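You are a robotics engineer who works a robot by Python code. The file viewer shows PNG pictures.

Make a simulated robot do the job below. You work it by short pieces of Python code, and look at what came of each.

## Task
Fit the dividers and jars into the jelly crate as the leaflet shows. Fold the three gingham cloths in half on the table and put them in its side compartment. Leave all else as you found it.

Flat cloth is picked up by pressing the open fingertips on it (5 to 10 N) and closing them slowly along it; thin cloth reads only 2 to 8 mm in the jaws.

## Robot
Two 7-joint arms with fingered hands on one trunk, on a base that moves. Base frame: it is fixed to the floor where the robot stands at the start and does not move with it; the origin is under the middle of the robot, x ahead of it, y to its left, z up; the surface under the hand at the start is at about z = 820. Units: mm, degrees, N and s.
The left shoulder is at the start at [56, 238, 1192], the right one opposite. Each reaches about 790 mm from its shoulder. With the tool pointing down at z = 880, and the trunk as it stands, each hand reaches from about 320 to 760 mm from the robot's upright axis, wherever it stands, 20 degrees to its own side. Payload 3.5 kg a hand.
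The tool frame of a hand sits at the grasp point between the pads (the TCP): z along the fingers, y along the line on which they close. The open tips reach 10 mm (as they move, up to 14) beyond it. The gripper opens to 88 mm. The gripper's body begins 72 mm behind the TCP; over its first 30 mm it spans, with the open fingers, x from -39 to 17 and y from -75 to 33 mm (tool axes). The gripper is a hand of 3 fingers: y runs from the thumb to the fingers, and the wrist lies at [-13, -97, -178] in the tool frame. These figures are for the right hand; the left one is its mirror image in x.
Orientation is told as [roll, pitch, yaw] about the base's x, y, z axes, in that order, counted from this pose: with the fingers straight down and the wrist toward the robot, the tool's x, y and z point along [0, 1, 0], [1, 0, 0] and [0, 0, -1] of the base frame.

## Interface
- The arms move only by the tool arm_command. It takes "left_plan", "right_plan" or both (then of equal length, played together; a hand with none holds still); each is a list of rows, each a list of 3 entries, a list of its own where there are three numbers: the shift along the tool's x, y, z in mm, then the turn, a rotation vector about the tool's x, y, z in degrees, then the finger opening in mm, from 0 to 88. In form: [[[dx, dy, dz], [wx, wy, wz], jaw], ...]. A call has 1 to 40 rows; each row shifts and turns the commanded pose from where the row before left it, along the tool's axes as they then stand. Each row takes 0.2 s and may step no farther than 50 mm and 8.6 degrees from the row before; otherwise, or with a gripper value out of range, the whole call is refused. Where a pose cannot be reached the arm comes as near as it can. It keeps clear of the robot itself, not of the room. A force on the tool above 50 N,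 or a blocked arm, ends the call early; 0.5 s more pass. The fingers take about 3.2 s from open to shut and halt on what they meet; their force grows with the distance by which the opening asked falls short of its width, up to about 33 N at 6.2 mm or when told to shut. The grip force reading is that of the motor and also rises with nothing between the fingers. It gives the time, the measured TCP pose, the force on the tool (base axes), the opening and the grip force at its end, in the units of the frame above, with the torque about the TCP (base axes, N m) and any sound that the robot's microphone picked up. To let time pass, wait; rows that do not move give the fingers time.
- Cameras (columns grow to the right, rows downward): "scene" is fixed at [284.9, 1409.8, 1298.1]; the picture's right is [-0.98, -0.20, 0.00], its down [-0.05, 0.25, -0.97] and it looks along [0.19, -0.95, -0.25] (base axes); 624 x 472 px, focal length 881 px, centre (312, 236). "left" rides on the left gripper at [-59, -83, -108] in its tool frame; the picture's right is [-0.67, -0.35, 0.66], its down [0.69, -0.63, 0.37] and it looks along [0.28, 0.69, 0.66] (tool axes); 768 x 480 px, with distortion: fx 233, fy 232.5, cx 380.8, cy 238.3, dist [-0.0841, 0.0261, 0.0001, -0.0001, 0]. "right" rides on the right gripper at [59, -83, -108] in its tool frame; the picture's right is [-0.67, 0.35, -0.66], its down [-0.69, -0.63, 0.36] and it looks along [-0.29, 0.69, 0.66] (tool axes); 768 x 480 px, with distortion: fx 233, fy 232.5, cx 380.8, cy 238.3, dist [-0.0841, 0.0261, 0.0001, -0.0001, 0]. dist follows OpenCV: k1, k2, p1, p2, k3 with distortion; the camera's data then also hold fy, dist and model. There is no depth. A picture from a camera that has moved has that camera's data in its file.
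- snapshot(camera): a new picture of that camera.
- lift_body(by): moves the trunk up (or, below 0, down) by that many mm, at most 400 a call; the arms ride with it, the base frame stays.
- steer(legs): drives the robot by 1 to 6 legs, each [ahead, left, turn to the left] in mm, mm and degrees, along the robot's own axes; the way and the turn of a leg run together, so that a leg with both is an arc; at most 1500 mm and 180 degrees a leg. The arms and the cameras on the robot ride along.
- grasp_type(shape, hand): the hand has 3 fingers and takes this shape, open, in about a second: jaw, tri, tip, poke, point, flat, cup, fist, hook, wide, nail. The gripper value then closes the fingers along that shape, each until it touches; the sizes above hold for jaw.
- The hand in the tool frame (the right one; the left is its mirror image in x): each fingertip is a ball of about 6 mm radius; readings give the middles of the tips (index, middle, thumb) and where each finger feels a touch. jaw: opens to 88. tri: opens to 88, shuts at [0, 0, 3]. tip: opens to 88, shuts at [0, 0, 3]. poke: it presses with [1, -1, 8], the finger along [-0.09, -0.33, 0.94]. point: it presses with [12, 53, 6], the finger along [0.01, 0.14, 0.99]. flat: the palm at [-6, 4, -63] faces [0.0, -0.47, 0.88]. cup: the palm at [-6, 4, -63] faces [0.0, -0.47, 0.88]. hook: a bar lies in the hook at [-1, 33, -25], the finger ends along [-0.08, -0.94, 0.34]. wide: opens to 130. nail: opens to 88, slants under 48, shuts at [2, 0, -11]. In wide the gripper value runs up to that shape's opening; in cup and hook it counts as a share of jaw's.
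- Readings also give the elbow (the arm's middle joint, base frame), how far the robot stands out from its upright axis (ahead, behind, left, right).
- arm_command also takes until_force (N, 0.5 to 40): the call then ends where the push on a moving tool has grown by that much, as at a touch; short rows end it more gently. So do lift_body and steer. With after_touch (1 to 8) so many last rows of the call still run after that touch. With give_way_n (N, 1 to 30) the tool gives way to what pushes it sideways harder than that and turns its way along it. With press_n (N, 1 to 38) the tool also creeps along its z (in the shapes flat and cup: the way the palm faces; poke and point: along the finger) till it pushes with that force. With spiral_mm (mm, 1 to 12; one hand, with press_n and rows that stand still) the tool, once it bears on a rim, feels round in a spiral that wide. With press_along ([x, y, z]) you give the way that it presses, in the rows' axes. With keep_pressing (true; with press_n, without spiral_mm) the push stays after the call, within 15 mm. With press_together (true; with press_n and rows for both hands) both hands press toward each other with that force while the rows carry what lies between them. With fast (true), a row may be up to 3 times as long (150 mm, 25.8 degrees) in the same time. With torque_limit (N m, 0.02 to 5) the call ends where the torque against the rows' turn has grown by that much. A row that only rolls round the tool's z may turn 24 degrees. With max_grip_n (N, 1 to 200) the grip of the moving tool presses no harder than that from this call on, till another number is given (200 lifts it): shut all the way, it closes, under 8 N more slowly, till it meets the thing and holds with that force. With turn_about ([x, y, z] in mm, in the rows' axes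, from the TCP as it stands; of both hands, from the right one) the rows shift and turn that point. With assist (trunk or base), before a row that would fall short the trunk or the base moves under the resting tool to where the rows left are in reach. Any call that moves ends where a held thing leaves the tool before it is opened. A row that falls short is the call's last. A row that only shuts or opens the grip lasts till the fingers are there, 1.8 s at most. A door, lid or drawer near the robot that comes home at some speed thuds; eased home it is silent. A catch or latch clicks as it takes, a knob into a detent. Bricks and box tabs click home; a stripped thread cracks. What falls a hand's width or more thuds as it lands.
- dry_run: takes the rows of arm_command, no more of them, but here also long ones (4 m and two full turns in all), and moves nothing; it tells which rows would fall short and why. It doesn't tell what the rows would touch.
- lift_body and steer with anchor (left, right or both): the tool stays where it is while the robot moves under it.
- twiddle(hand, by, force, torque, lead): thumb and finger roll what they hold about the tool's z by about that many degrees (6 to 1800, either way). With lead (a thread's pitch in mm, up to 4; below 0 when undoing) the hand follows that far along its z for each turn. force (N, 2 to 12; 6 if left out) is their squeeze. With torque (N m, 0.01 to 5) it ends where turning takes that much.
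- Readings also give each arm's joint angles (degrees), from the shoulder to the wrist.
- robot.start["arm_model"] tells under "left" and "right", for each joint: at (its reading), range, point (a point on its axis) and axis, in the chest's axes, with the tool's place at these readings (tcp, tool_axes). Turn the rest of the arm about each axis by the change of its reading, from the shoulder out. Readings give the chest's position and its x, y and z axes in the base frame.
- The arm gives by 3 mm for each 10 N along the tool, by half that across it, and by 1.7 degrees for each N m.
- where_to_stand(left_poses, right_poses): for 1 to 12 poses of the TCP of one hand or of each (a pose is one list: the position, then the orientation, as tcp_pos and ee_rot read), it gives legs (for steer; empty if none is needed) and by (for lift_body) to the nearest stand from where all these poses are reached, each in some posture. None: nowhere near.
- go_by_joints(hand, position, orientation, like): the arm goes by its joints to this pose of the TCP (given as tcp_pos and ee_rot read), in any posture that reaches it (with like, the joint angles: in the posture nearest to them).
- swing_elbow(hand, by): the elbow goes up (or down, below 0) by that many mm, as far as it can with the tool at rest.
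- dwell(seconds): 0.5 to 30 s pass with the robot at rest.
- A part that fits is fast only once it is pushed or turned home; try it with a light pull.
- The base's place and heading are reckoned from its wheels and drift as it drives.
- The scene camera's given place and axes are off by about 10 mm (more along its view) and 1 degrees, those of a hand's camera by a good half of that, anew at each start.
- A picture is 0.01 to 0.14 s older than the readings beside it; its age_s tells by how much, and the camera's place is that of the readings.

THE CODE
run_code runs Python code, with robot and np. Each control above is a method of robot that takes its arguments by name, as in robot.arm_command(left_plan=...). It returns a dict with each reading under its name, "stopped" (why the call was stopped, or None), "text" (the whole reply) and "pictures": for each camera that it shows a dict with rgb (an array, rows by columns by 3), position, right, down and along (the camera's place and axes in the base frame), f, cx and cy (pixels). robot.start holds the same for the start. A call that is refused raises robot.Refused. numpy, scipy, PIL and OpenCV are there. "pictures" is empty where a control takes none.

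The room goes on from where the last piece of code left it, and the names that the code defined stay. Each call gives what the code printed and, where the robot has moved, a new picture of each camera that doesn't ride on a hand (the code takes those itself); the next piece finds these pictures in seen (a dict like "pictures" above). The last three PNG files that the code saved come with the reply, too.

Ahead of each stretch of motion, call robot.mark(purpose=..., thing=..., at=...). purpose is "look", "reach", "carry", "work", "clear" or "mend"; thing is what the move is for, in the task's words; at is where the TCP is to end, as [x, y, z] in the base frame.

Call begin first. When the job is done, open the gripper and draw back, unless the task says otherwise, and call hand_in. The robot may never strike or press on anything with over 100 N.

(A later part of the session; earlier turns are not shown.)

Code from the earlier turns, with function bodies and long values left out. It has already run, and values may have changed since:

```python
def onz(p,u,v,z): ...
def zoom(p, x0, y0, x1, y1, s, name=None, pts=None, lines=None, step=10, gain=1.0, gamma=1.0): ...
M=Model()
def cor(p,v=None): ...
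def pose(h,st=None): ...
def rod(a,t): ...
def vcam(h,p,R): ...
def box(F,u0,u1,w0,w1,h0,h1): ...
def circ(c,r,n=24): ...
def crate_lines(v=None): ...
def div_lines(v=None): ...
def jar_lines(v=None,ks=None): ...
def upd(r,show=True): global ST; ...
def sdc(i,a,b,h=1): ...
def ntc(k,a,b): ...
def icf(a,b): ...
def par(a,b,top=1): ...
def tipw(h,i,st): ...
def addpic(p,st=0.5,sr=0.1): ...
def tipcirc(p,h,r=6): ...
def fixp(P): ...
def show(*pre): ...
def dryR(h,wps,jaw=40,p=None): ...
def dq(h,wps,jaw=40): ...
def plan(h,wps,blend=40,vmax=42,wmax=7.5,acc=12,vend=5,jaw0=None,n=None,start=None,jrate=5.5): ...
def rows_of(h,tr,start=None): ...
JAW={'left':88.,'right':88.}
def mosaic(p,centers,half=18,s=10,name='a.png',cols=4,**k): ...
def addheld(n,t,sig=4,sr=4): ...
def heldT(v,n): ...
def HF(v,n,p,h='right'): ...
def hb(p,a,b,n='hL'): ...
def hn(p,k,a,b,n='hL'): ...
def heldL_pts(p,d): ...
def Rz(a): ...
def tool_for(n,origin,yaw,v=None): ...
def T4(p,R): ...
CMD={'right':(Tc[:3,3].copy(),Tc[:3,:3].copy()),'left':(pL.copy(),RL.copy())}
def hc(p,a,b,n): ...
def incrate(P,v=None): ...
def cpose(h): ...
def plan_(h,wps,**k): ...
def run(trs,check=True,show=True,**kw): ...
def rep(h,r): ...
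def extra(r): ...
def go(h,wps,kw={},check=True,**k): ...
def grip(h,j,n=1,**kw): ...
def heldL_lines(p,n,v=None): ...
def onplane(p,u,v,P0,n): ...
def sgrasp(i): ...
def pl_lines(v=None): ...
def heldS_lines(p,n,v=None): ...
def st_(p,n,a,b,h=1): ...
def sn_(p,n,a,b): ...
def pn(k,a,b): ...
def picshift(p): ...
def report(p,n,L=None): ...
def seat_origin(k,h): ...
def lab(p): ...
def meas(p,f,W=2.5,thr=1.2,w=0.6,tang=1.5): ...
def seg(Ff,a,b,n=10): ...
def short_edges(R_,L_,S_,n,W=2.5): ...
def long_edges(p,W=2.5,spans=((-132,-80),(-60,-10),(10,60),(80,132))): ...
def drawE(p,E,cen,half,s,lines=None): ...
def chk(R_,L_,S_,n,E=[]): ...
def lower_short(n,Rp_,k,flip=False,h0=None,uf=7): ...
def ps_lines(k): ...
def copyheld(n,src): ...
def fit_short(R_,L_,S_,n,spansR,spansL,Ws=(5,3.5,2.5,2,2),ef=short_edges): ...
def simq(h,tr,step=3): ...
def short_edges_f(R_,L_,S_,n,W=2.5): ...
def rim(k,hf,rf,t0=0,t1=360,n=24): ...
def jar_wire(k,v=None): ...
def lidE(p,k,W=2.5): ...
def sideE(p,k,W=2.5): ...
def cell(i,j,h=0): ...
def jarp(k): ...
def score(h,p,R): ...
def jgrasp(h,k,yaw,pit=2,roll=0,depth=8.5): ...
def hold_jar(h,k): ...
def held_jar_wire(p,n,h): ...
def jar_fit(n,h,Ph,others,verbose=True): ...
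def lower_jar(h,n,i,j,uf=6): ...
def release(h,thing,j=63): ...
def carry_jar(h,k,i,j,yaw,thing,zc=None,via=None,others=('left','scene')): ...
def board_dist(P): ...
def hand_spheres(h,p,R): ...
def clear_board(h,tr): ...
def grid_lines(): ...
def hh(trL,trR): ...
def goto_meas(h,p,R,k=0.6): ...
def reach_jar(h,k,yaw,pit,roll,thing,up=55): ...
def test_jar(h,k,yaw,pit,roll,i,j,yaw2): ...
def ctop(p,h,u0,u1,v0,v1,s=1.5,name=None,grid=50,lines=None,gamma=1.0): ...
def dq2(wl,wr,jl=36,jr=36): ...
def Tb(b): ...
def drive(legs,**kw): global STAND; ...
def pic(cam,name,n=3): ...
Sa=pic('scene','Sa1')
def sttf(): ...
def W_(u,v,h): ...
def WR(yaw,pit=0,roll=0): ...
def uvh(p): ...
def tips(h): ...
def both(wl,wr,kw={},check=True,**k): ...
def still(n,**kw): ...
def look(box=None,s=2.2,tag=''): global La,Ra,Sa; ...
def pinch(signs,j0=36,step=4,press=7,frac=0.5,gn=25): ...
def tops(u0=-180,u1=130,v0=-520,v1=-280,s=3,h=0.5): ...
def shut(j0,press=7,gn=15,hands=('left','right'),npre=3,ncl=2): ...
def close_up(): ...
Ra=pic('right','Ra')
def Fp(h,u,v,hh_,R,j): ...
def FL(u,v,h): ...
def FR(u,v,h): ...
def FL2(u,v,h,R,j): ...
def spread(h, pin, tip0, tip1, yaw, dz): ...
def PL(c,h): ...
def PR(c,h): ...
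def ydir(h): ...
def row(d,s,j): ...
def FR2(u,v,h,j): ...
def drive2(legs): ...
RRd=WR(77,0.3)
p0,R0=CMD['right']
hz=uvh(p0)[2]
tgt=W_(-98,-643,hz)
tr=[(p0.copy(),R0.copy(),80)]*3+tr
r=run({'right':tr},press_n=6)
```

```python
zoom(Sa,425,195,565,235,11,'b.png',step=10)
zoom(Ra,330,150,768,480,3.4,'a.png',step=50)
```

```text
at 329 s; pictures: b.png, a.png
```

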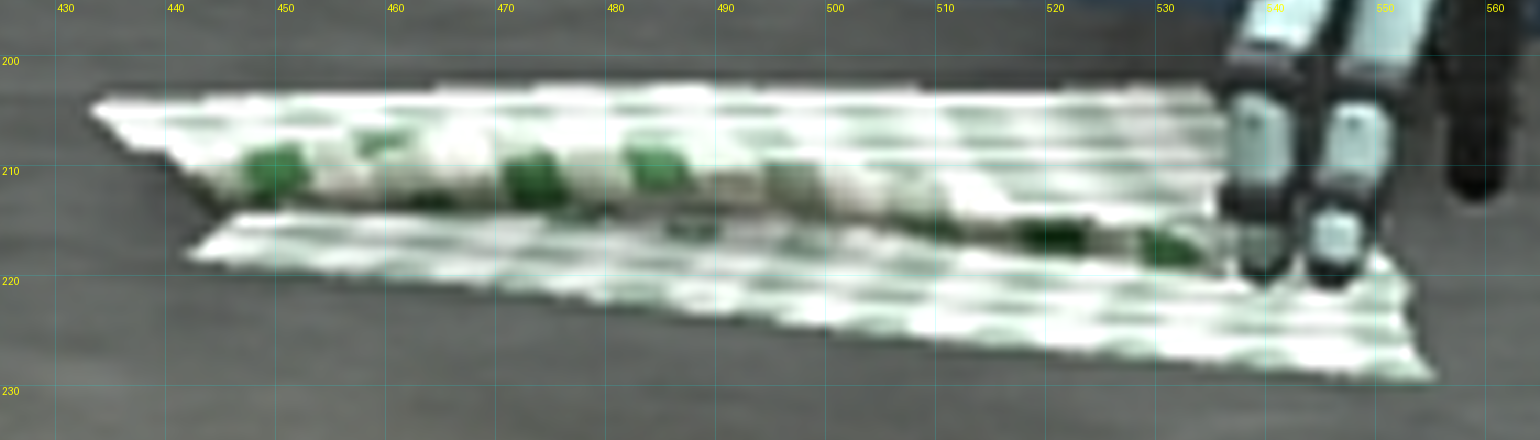

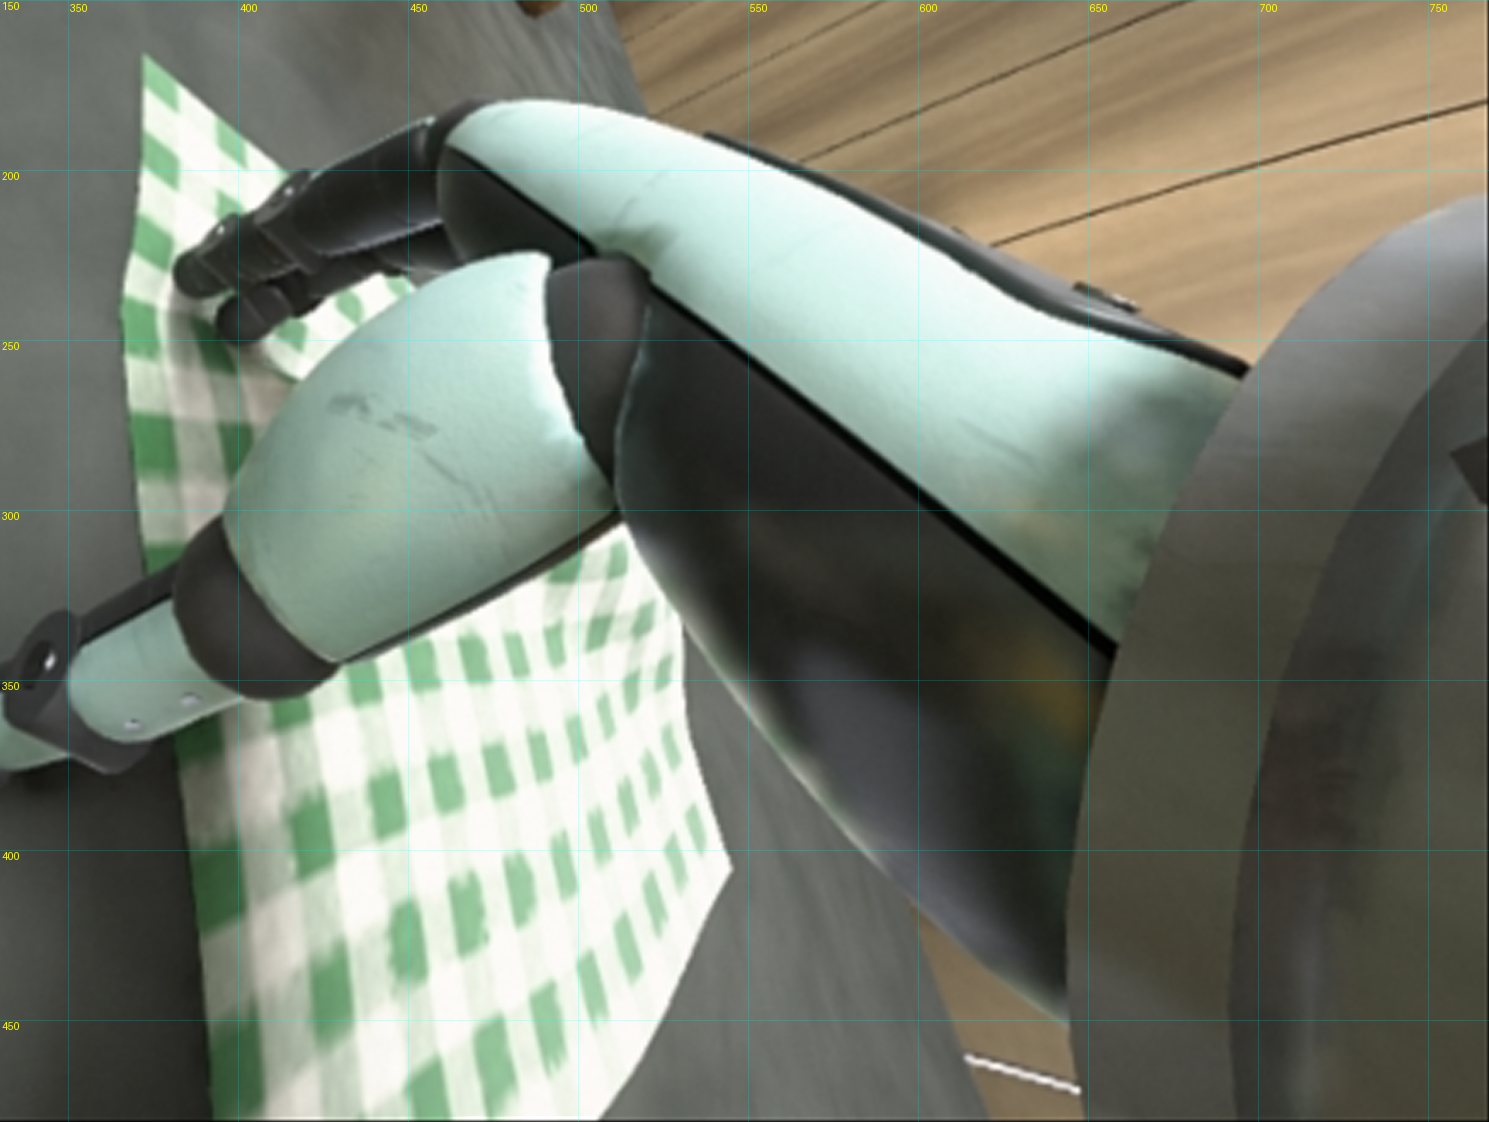

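```python
def cz(p,x,y,h=0.5): return incrate(onz(cor(p),x,y,M.v['zt']+h))
for nm,xy in dict(NL=(555.5,229.3),FL=(442,218),FR=(433,205),hide=(446.5,214.5),hide2=(490,215),hide3=(536,219.5)).items(): print(nm,cz(Sa,*xy))
print('NL r',cz(Ra,372,166),'FR r',cz(Ra,545.5,405.5))
for hq in (10,15,20,25): print(hq,cz(Sa,450,208,hq),cz(Sa,485,207.5,hq))
```

```text
NL [-120.1 -529.6    0.5]
FL [ 123.8 -534.3    0.5]
FR [ 173.  -647.6    0.5]
hide [ 122.1 -569.3    0.5]
hide2 [  31.  -601.4    0.5]
hide3 [ -70.2 -598.8    0.5]
NL r [-119.1 -535.7    0.5] FR r [ 174.6 -659.7    0.5]
10 [ 120.4 -594.3   10. ] [  48.1 -629.    10. ]
15 [ 115.8 -573.9   15. ] [  44.3 -608.2   15. ]
20 [ 111.2 -553.5   20. ] [  40.4 -587.4   20. ]
25 [ 106.6 -533.    25. ] [  36.6 -566.6   25. ]
at 329 s; pictures: none, as the robot has not moved
```

```python
for pit in (-5,5):
    R=WR(-80,pit); f=R@np.array([2,36/2+6.3,3.5]); t_=R@np.array([0,-36/2-6.3,3.0]); print(pit,f,t_)
def trial(pit):
    R=WR(-80,pit)
    pa=Fp('left',90,-546,36,R,36)
    trl=plan_('left',[(W_(40,-490,85),None,36),(pa,R,36)],blend=50,vmax=36,acc=8)
    pb=Fp('left',90,-548,7,R,36); pc=Fp('left',90,-398,7,R,36)
    trl2=trl+[(pb,R,36),(pc,R,36)]
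    pr,Rr=CMD['right']; prc=W_(*(uvh(pr)+[0,150,0]))
    trr=[(pr,Rr,80)]*(len(trl)+1)+[(prc,Rr,80)]
    print(robot.dry_run(left_plan=rows_of('left',trl2,start=CMD['left']),right_plan=rows_of('right',trr,start=CMD['right']))['text'],hh(trl2,trr))
    return R,pa,trl
for pit in(-5,5): trial(pit)
```

```text
-5 [  1.9 -23.9  -5.6] [ 0.1 24.5 -0.9]
5 [  1.9 -24.5  -1.4] [ 0.1 23.9 -5.1]
every row is in reach
left fingertips at the last pose, as now bent (base frame): [[371.0, -347.0, 827.0], [385.0, -347.0, 827.0], [377.0, -299.0, 832.0]]
right fingertips at the last pose, as now bent (base frame): [[188.0, -363.0, 821.0], [201.0, -370.0, 821.0], [156.0, -450.0, 822.0]] 100.38481963533553
every row is in reach
left fingertips at the last pose, as now bent (base frame): [[372.0, -347.0, 827.0], [386.0, -347.0, 827.0], [377.0, -299.0, 824.0]]
right fingertips at the last pose, as now bent (base frame): [[188.0, -363.0, 821.0], [201.0, -370.0, 821.0], [156.0, -450.0, 822.0]] 101.2016803253241
at 329 s; pictures: scene
```

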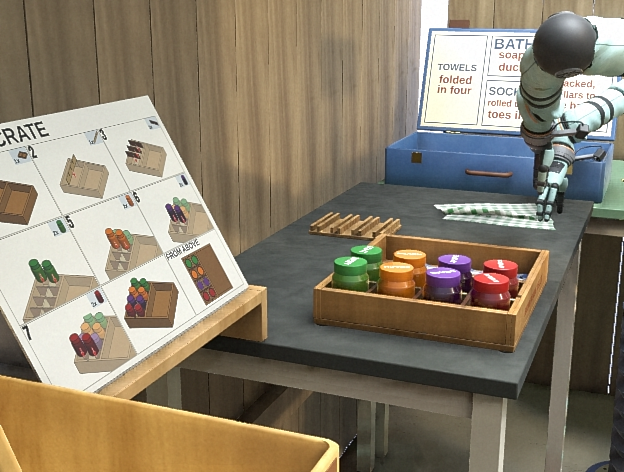

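```python
RLd=WR(-80,-4)
pa=Fp('left',92,-544,34,RLd,36)
robot.mark(purpose='mend',thing='green gingham cloth',at=[float(x) for x in Fp('left',92,-547,7,RLd,36)])
r=go('left',[(W_(45,-490,80),None,36),(pa,RLd,36)],blend=50,vmax=36,acc=8)
print(tips('left'))
look(); tops(-140,200,-780,-480,2.5)
```

```text
t 332.2 stopped: None 10 rows
  left [353.3, -467.7, 858.8] [-0.1, 3.7, -90.2] F [-1.8, 0.5, 2.2] M [-0.14, -0.48, 0.33] gap 35.1 gf 0.1 q [ 81.  27. -86.  67. 117. -48. -21.] elb [233.0, -143.0, 1139.0]
    err [ 2.2  3.4 -1.6] [-0.3  0.1  0. ]
[[  86.8 -541.    33.2]
 [  99.8 -537.8   33.3]
 [  83.4 -492.6   37.2]]
at 332 s; pictures: scene, a.png, b.png, c.png
```

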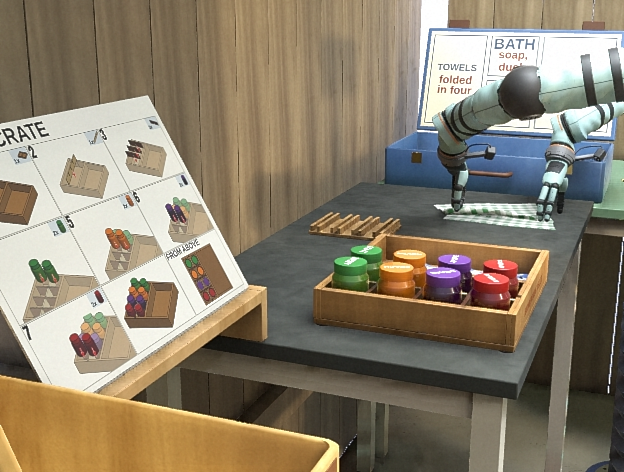

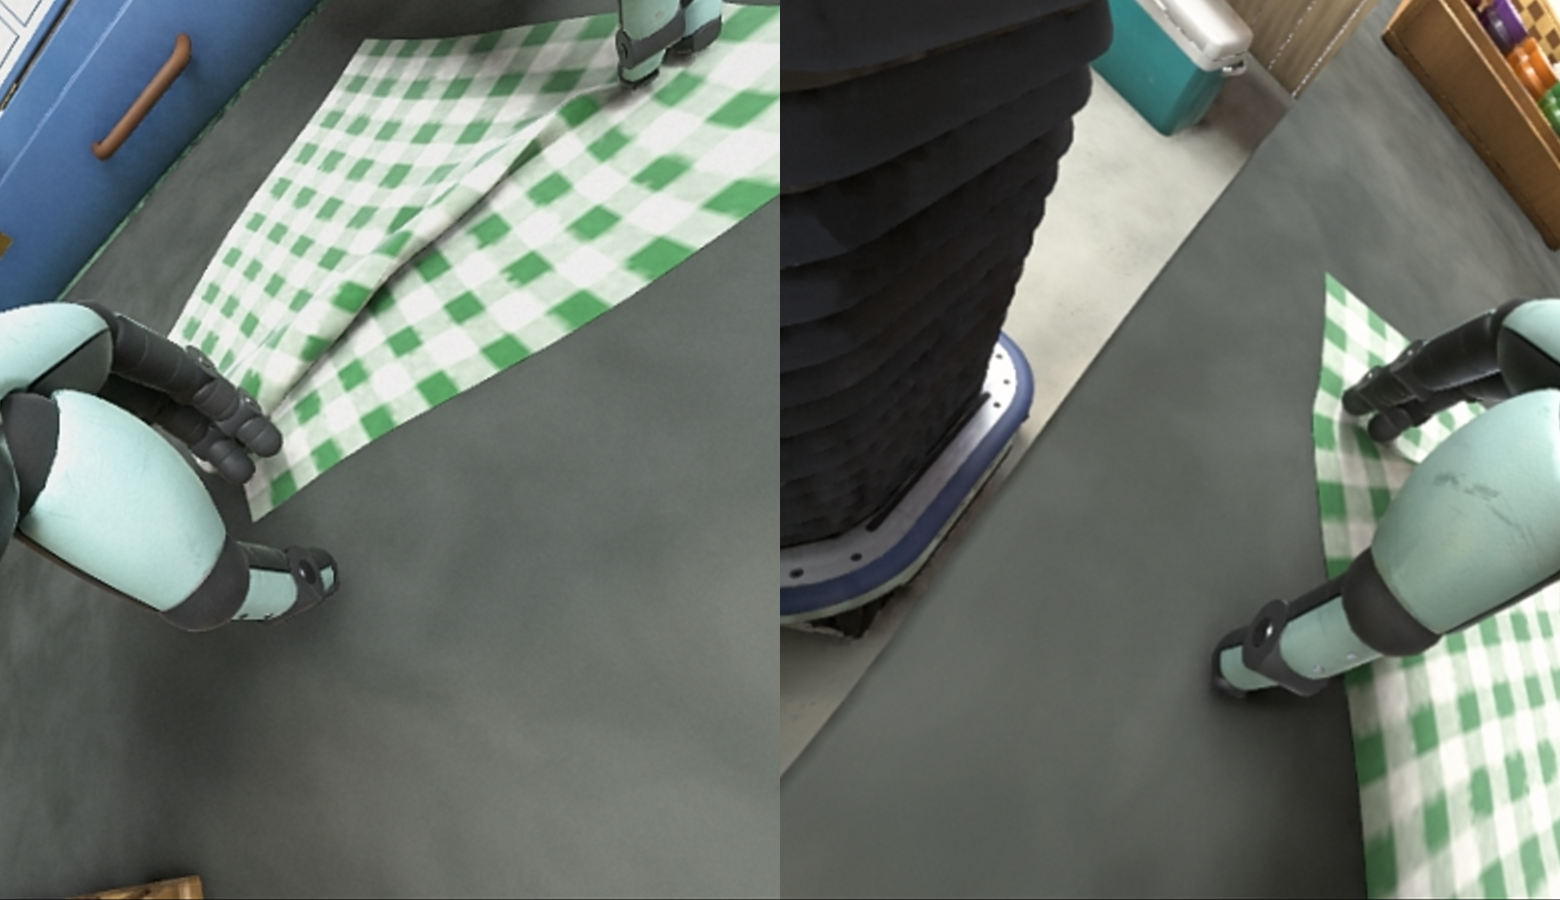

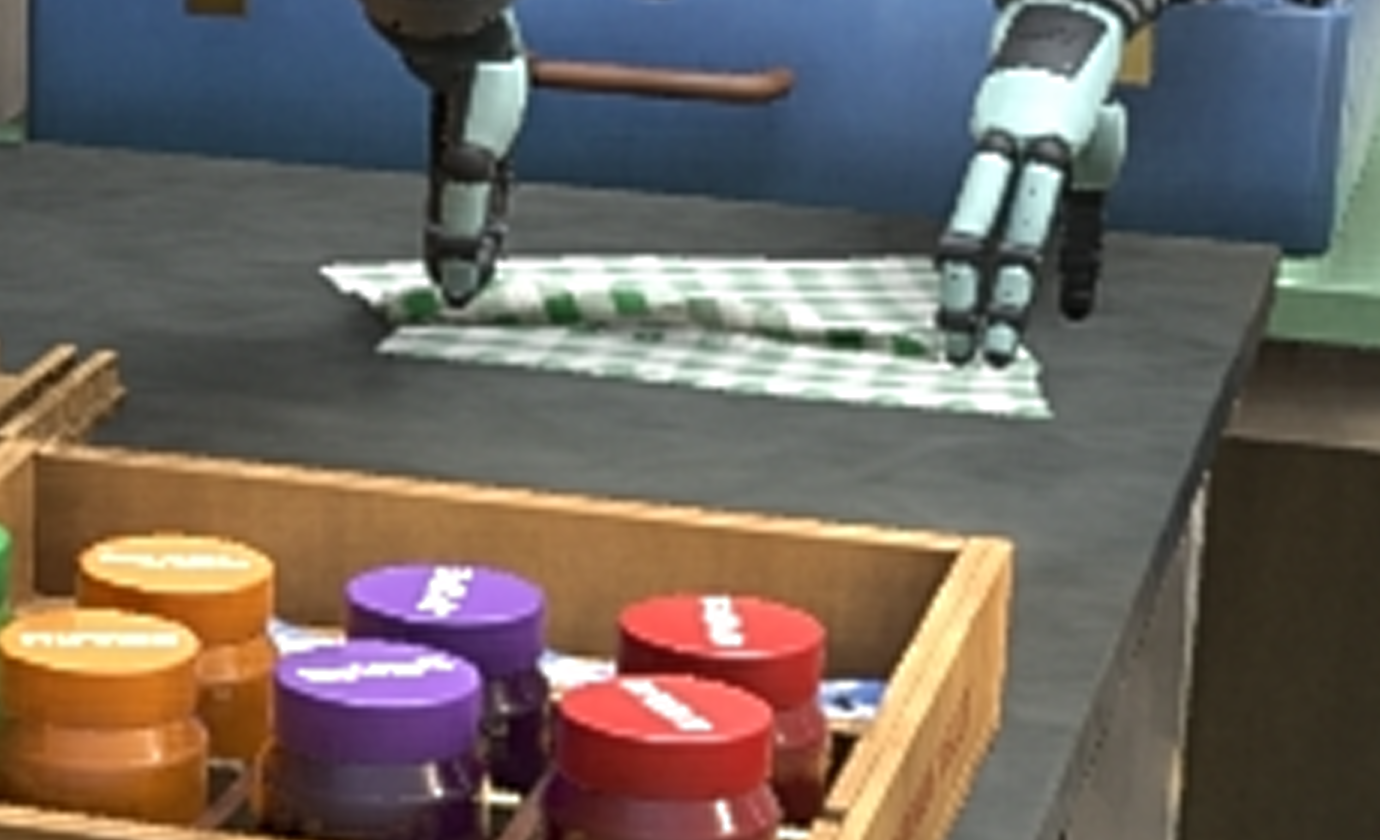

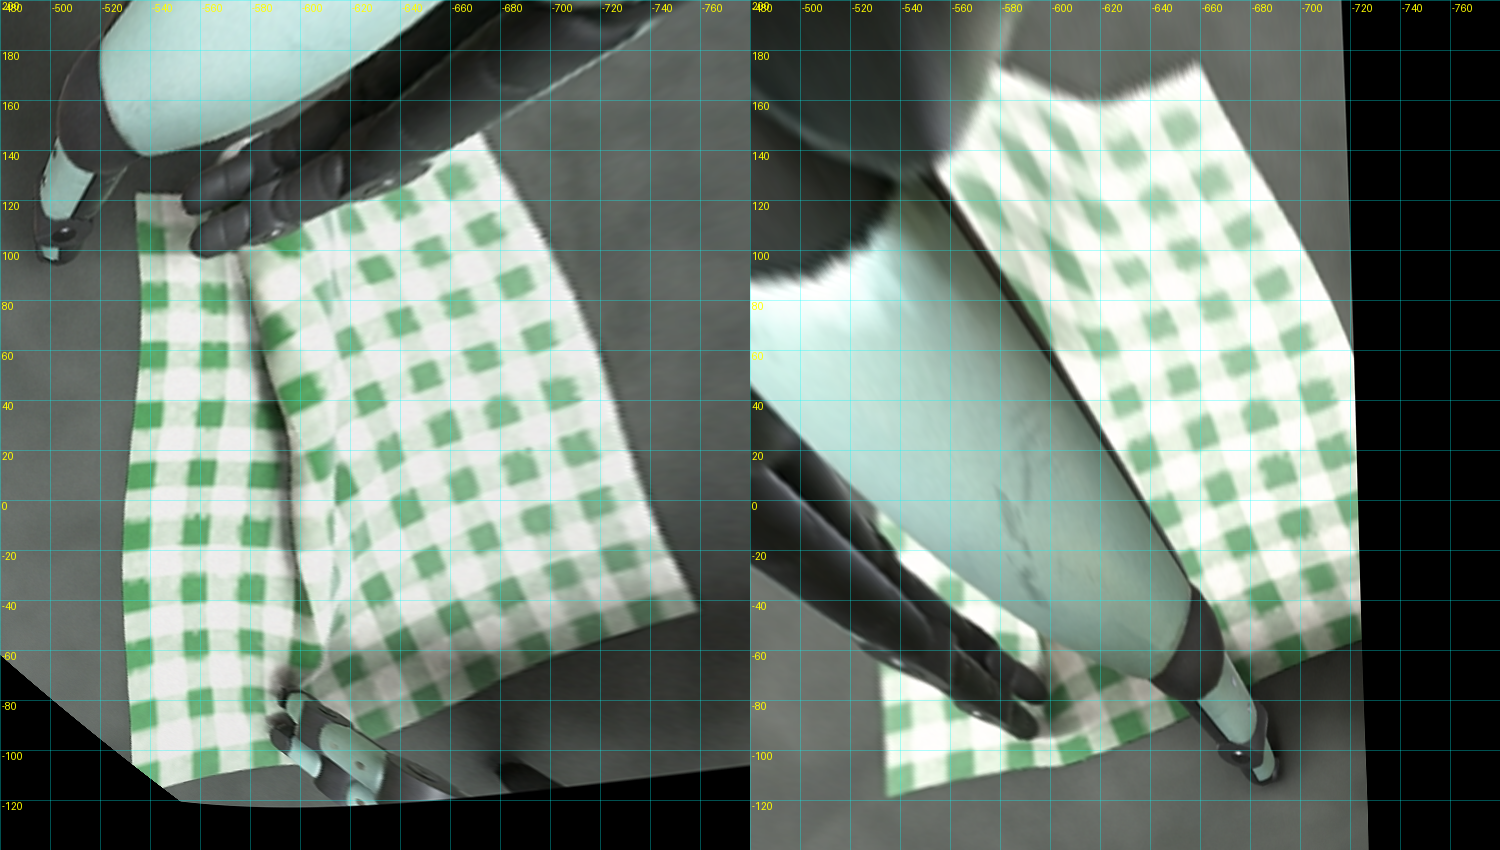

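```python
pl=W_(*(uvh(CMD['left'][0])+[0,-10,-25.5]))
r=go('left',[(pl,RLd,36)],vmax=14,acc=6)
print(tips('left'))
pl,Rl=CMD['left']; pr,Rr=CMD['right']
ql=W_(*(uvh(pl)+[0,150,0])); qr=W_(*(uvh(pr)+[0,150,0]))
a=plan_('left',[(ql,Rl,36)],vmax=14,acc=3); b=plan_('right',[(qr,Rr,80)],vmax=14,acc=3,n=len(a))
a=[(pl,Rl,36)]*3+a; b=[(pr,Rr,80)]*3+b
robot.mark(purpose='mend',thing='green gingham cloth',at=[float(x) for x in ql])
r=run({'left':a,'right':b},press_n=6)
print(tips('left'),tips('right'))
look(); tops(-140,200,-660,-360,2.5)
```

```text
t 333.2 stopped: None 3 rows
  left [351.0, -476.8, 833.8] [-0.1, 3.7, -90.2] F [-0.9, 0.6, 2.2] M [-0.11, -0.17, 0.26] gap 35.1 gf 0.0 q [ 79.  23. -87.  62. 118. -46. -24.] elb [227.0, -158.0, 1125.0]
    err [ 1.8  4.1 -1.1] [-0.3  0.1  0. ]
[[  86.1 -550.3    8.2]
 [  99.2 -547.1    8.3]
 [  82.8 -502.    12.2]]
t 336.9 stopped: None 16 rows
  left [377.3, -329.5, 831.2] [0.0, 3.4, -90.3] F [-0.9, -0.6, 5.2] M [-0.27, -0.24, -0.02] gap 37.0 gf 0.0 q [ 70.  44. -80.  74. 121. -51. -37.] elb [215.0, -39.0, 1122.0]
    err [ 1.5  3.7 -3.8] [-0.6  0.  -0.1]
  right [173.9, -407.8, 829.6] [-0.2, -0.9, 66.5] F [2.2, -3.3, 5.2] M [0.08, 0.15, 0.09] gap 78.5 gf 0.0 q [ 47.  38. -67. 116.  66. -62.  21.] elb [23.0, -763.0, 1020.0]
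    err [-2.  -0.1  0.3] [-0.1 -0.1 -0. ]
[[  85.8 -400.7    5.8]
 [ 100.2 -398.8    5.2]
 [  82.5 -352.3    9.5]] [[ -94.3 -444.6    6.6]
 [ -80.3 -446.5    6.2]
 [-110.5 -534.     5.8]]
at 337 s; pictures: scene, a.png, b.png, c.png
```

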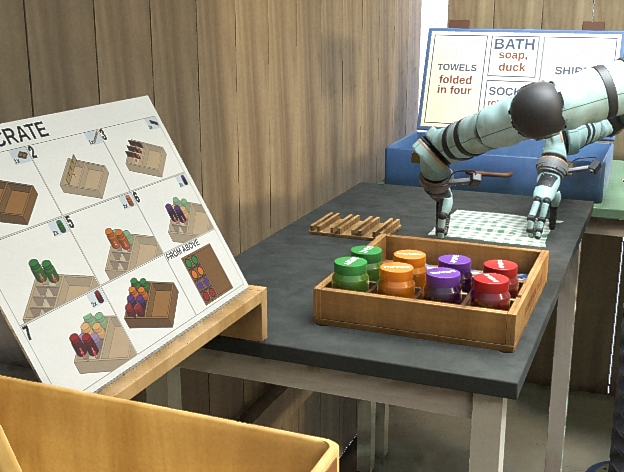

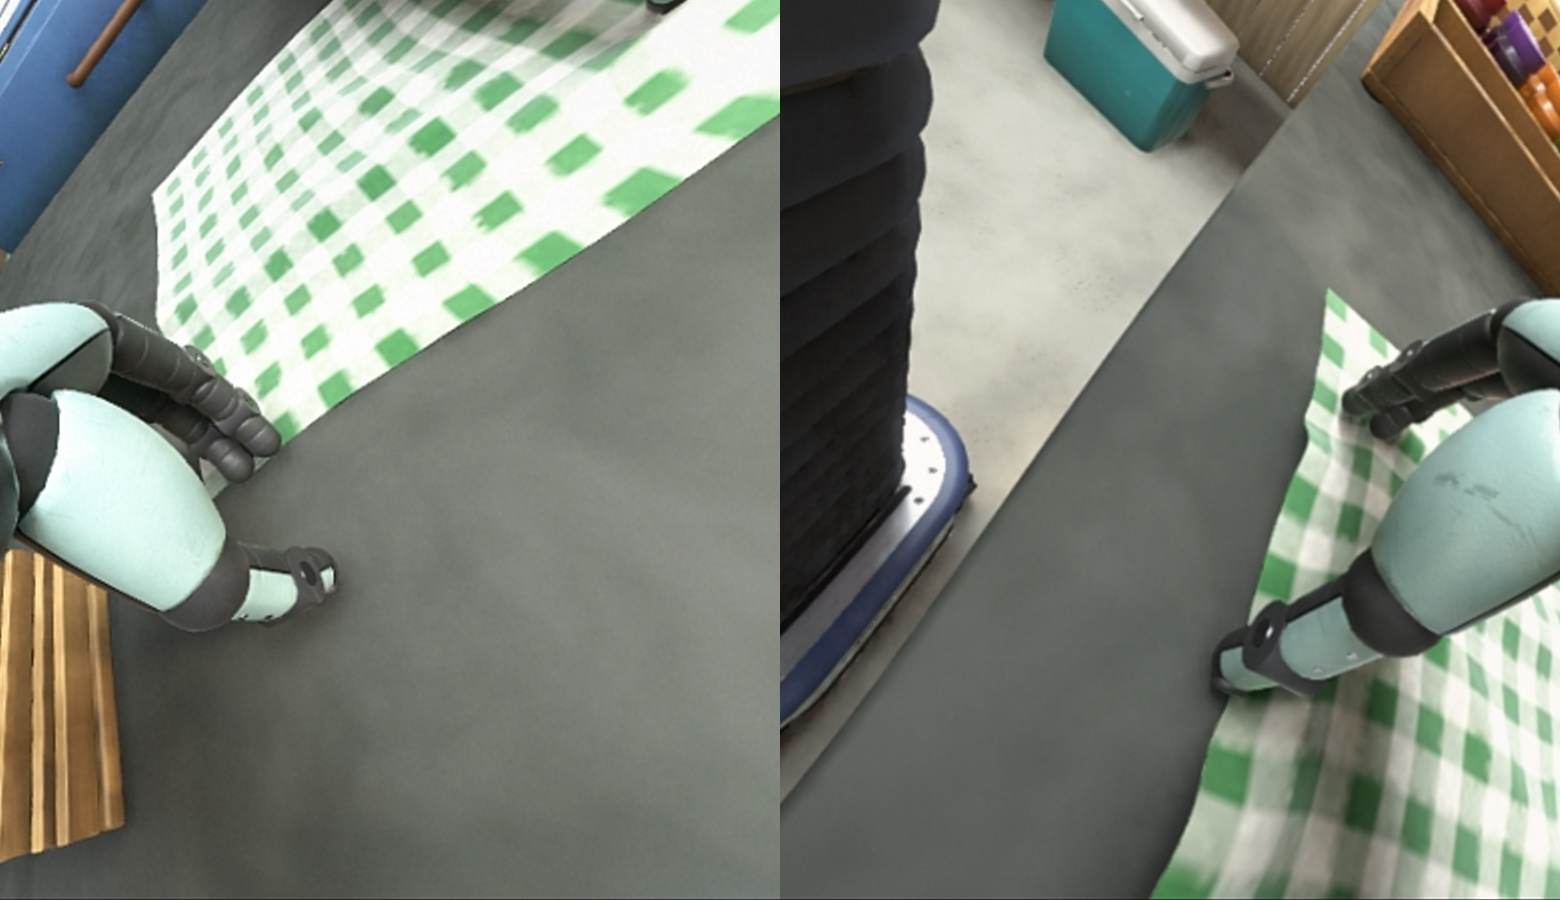

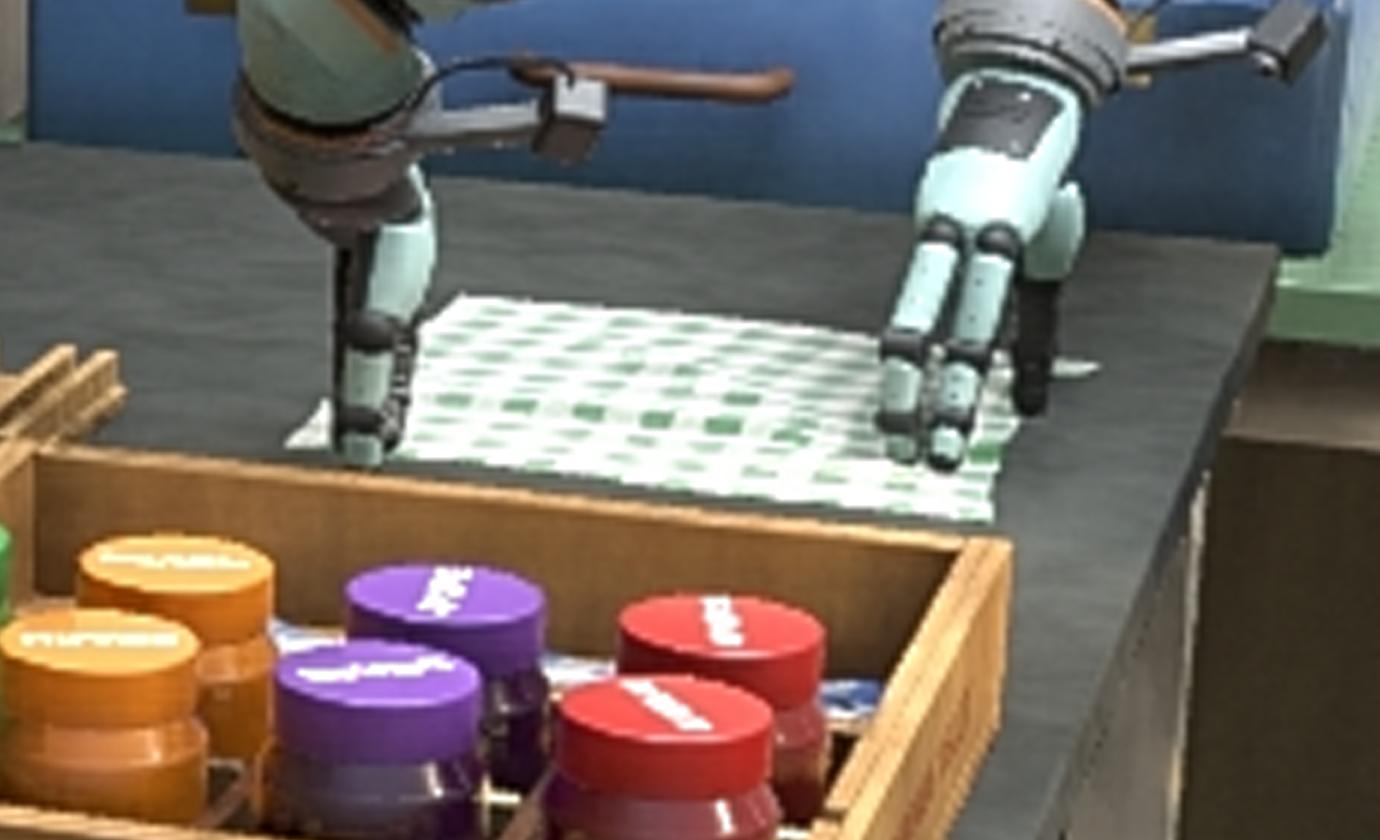

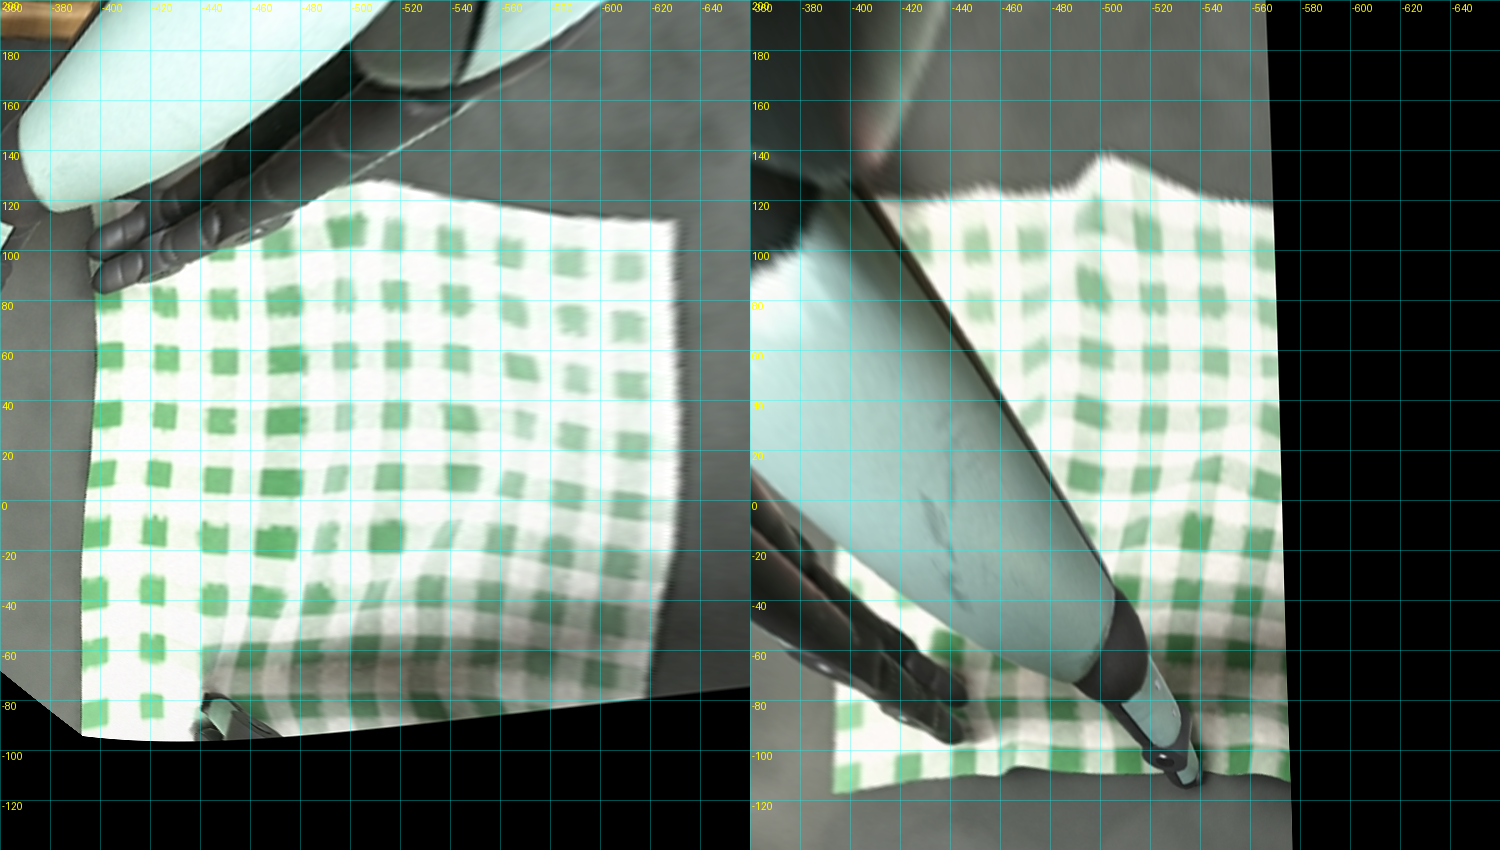

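```python
RL=WR(-80,0.5); RR=WR(76,0.2)
ul=uvh(CMD['left'][0]); ur=uvh(CMD['right'][0]); print(ul,ur)
wl=[(W_(ul[0]-2,ul[1]+3,42),None,36),(W_(0,-355,55),None,36),(W_(-99,-420,38),RL,36)]
wr=[(W_(ur[0]+1,ur[1]-1,42),None,None),(W_(0,-502,55),None,None),(W_(97,-428,39),RR,44)]
k=dict(blend=[20,60],vmax=34,acc=8)
n=max(len(plan_('left',wl,**k)),len(plan_('right',wr,**k)))
a=plan_('left',wl,n=n,**k); b=plan_('right',wr,n=n,**k)
print(n,hh(a,b))
print(robot.dry_run(left_plan=rows_of('left',a,start=CMD['left']),right_plan=rows_of('right',b,start=CMD['right']))['text'])
for pl_,pr_ in [(-11,6),(-20,15),(-30,25),(-40,35)]:
    a2=[a[-1],(W_(-99,-490,75),WR(-80,pl_/2),0),(W_(-99,-585,22),WR(-80,pl_),0)]
    b2=[b[-1],(W_(97,-490,75),WR(76,pr_/2),0),(W_(97,-585,22),WR(76,pr_),0)]
    a2=[a[len(a)//2]]+a2; b2=[b[len(b)//2]]+b2
    print(pl_,pr_,hh(a2,b2),robot.dry_run(left_plan=rows_of('left',a2,start=CMD['left']),right_plan=rows_of('right',b2,start=CMD['right']))['text'][:600])
```

```text
[  86.4 -376.6   10.1] [ -99.9 -489.8    8.5]
11 10.38093405788063
every row is in reach
left fingertips at the last pose, as now bent (base frame): [[182.0, -364.0, 854.0], [196.0, -365.0, 854.0], [187.0, -316.0, 855.0]]
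right fingertips at the last pose, as now bent (base frame): [[394.0, -336.0, 852.0], [407.0, -340.0, 852.0], [361.0, -422.0, 854.0]]
-11 6 10.38093405788063 every row is in reach
left fingertips at the last pose, as now bent (base frame): [[153.0, -525.0, 832.0], [167.0, -526.0, 832.0], [158.0, -478.0, 843.0]]
right fingertips at the last pose, as now bent (base frame): [[366.0, -491.0, 841.0], [380.0, -495.0, 841.0], [333.0, -577.0, 833.0]]
-20 15 10.38093405788063 every row is in reach
left fingertips at the last pose, as now bent (base frame): [[153.0, -523.0, 829.0], [167.0, -524.0, 828.0], [158.0, -479.0, 847.0]]
right fingertips at the last pose, as now bent (base frame): [[366.0, -492.0, 848.0], [380.0, -496.0, 849.0], [334.0, -575.0, 826.0]]
-30 25 10.38093405788063 every row is in reach
left fingertips at the last pose, as now bent (base frame): [[153.0, -521.0, 825.0], [167.0, -522.0, 825.0], [158.0, -480.0, 850.0]]
right fingertips at the last pose, as now bent (base frame): [[365.0, -494.0, 856.0], [379.0, -498.0, 857.0], [335.0, -573.0, 818.0]]
-40 35 10.38093405788063 every row is in reach
left fingertips at the last pose, as now bent (base frame): [[153.0, -518.0, 822.0], [167.0, -519.0, 821.0], [158.0, -482.0, 854.0]]
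right fingertips at the last pose, as now bent (base frame): [[364.0, -497.0, 863.0], [377.0, -501.0, 864.0], [337.0, -569.0, 812.0]]
at 337 s; pictures: scene
```

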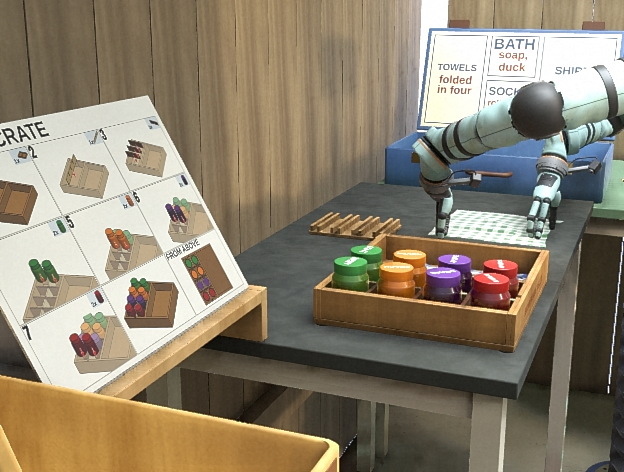

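```python
wl=[(W_(ul[0]-2,ul[1]+6,40),None,36),(W_(0,-332,55),None,36),(W_(-99,-420,38),RL,36)]
wr=[(W_(ur[0]+1,ur[1]-2,42),None,None),(W_(0,-522,55),None,None),(W_(97,-428,39),RR,44)]
n=max(len(plan_('left',wl,**k)),len(plan_('right',wr,**k)))
a=plan_('left',wl,n=n,**k); b=plan_('right',wr,n=n,**k)
print(n,hh(a,b))
assert hh(a,b)>30
robot.mark(purpose='reach',thing='green gingham cloth',at=[float(x) for x in W_(97,-425,11)])
r=run({'left':a,'right':b})
print(tips('left'),tips('right'))
look(); tops(-150,150,-660,-360,2.5)
```

```text
11 38.28778174436363
t 340.8 stopped: None 11 rows
  left [187.4, -338.9, 856.9] [0.3, 0.1, -90.1] F [-0.2, 0.6, 3.4] M [0.03, -0.04, 0.05] gap 35.1 gf 0.0 q [ 66.  58. -86. 124.  71. -42.  18.] elb [189.0, 28.0, 1134.0]
    err [ 0.3  0.3 -2.3] [ 0.6 -0.3  0.1]
  right [379.6, -380.2, 854.8] [0.3, 0.1, 66.1] F [-0.2, 0.0, -0.2] M [0.01, -0.13, 0.07] gap 43.9 gf 0.1 q [ 68.  17. -61.  60.  98. -61. -15.] elb [120.0, -643.0, 1073.0]
    err [ 1.1  1.7 -5.4] [-0.1  0.4  0.3]
[[ -99.9 -444.4   31.1]
 [ -85.5 -441.8   32.7]
 [-102.8 -395.4   33.8]] [[  99.2 -397.4   30.3]
 [ 112.9 -400.9   30.5]
 [  90.6 -453.6   31.8]]
at 341 s; pictures: scene, a.png, b.png, c.png
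```

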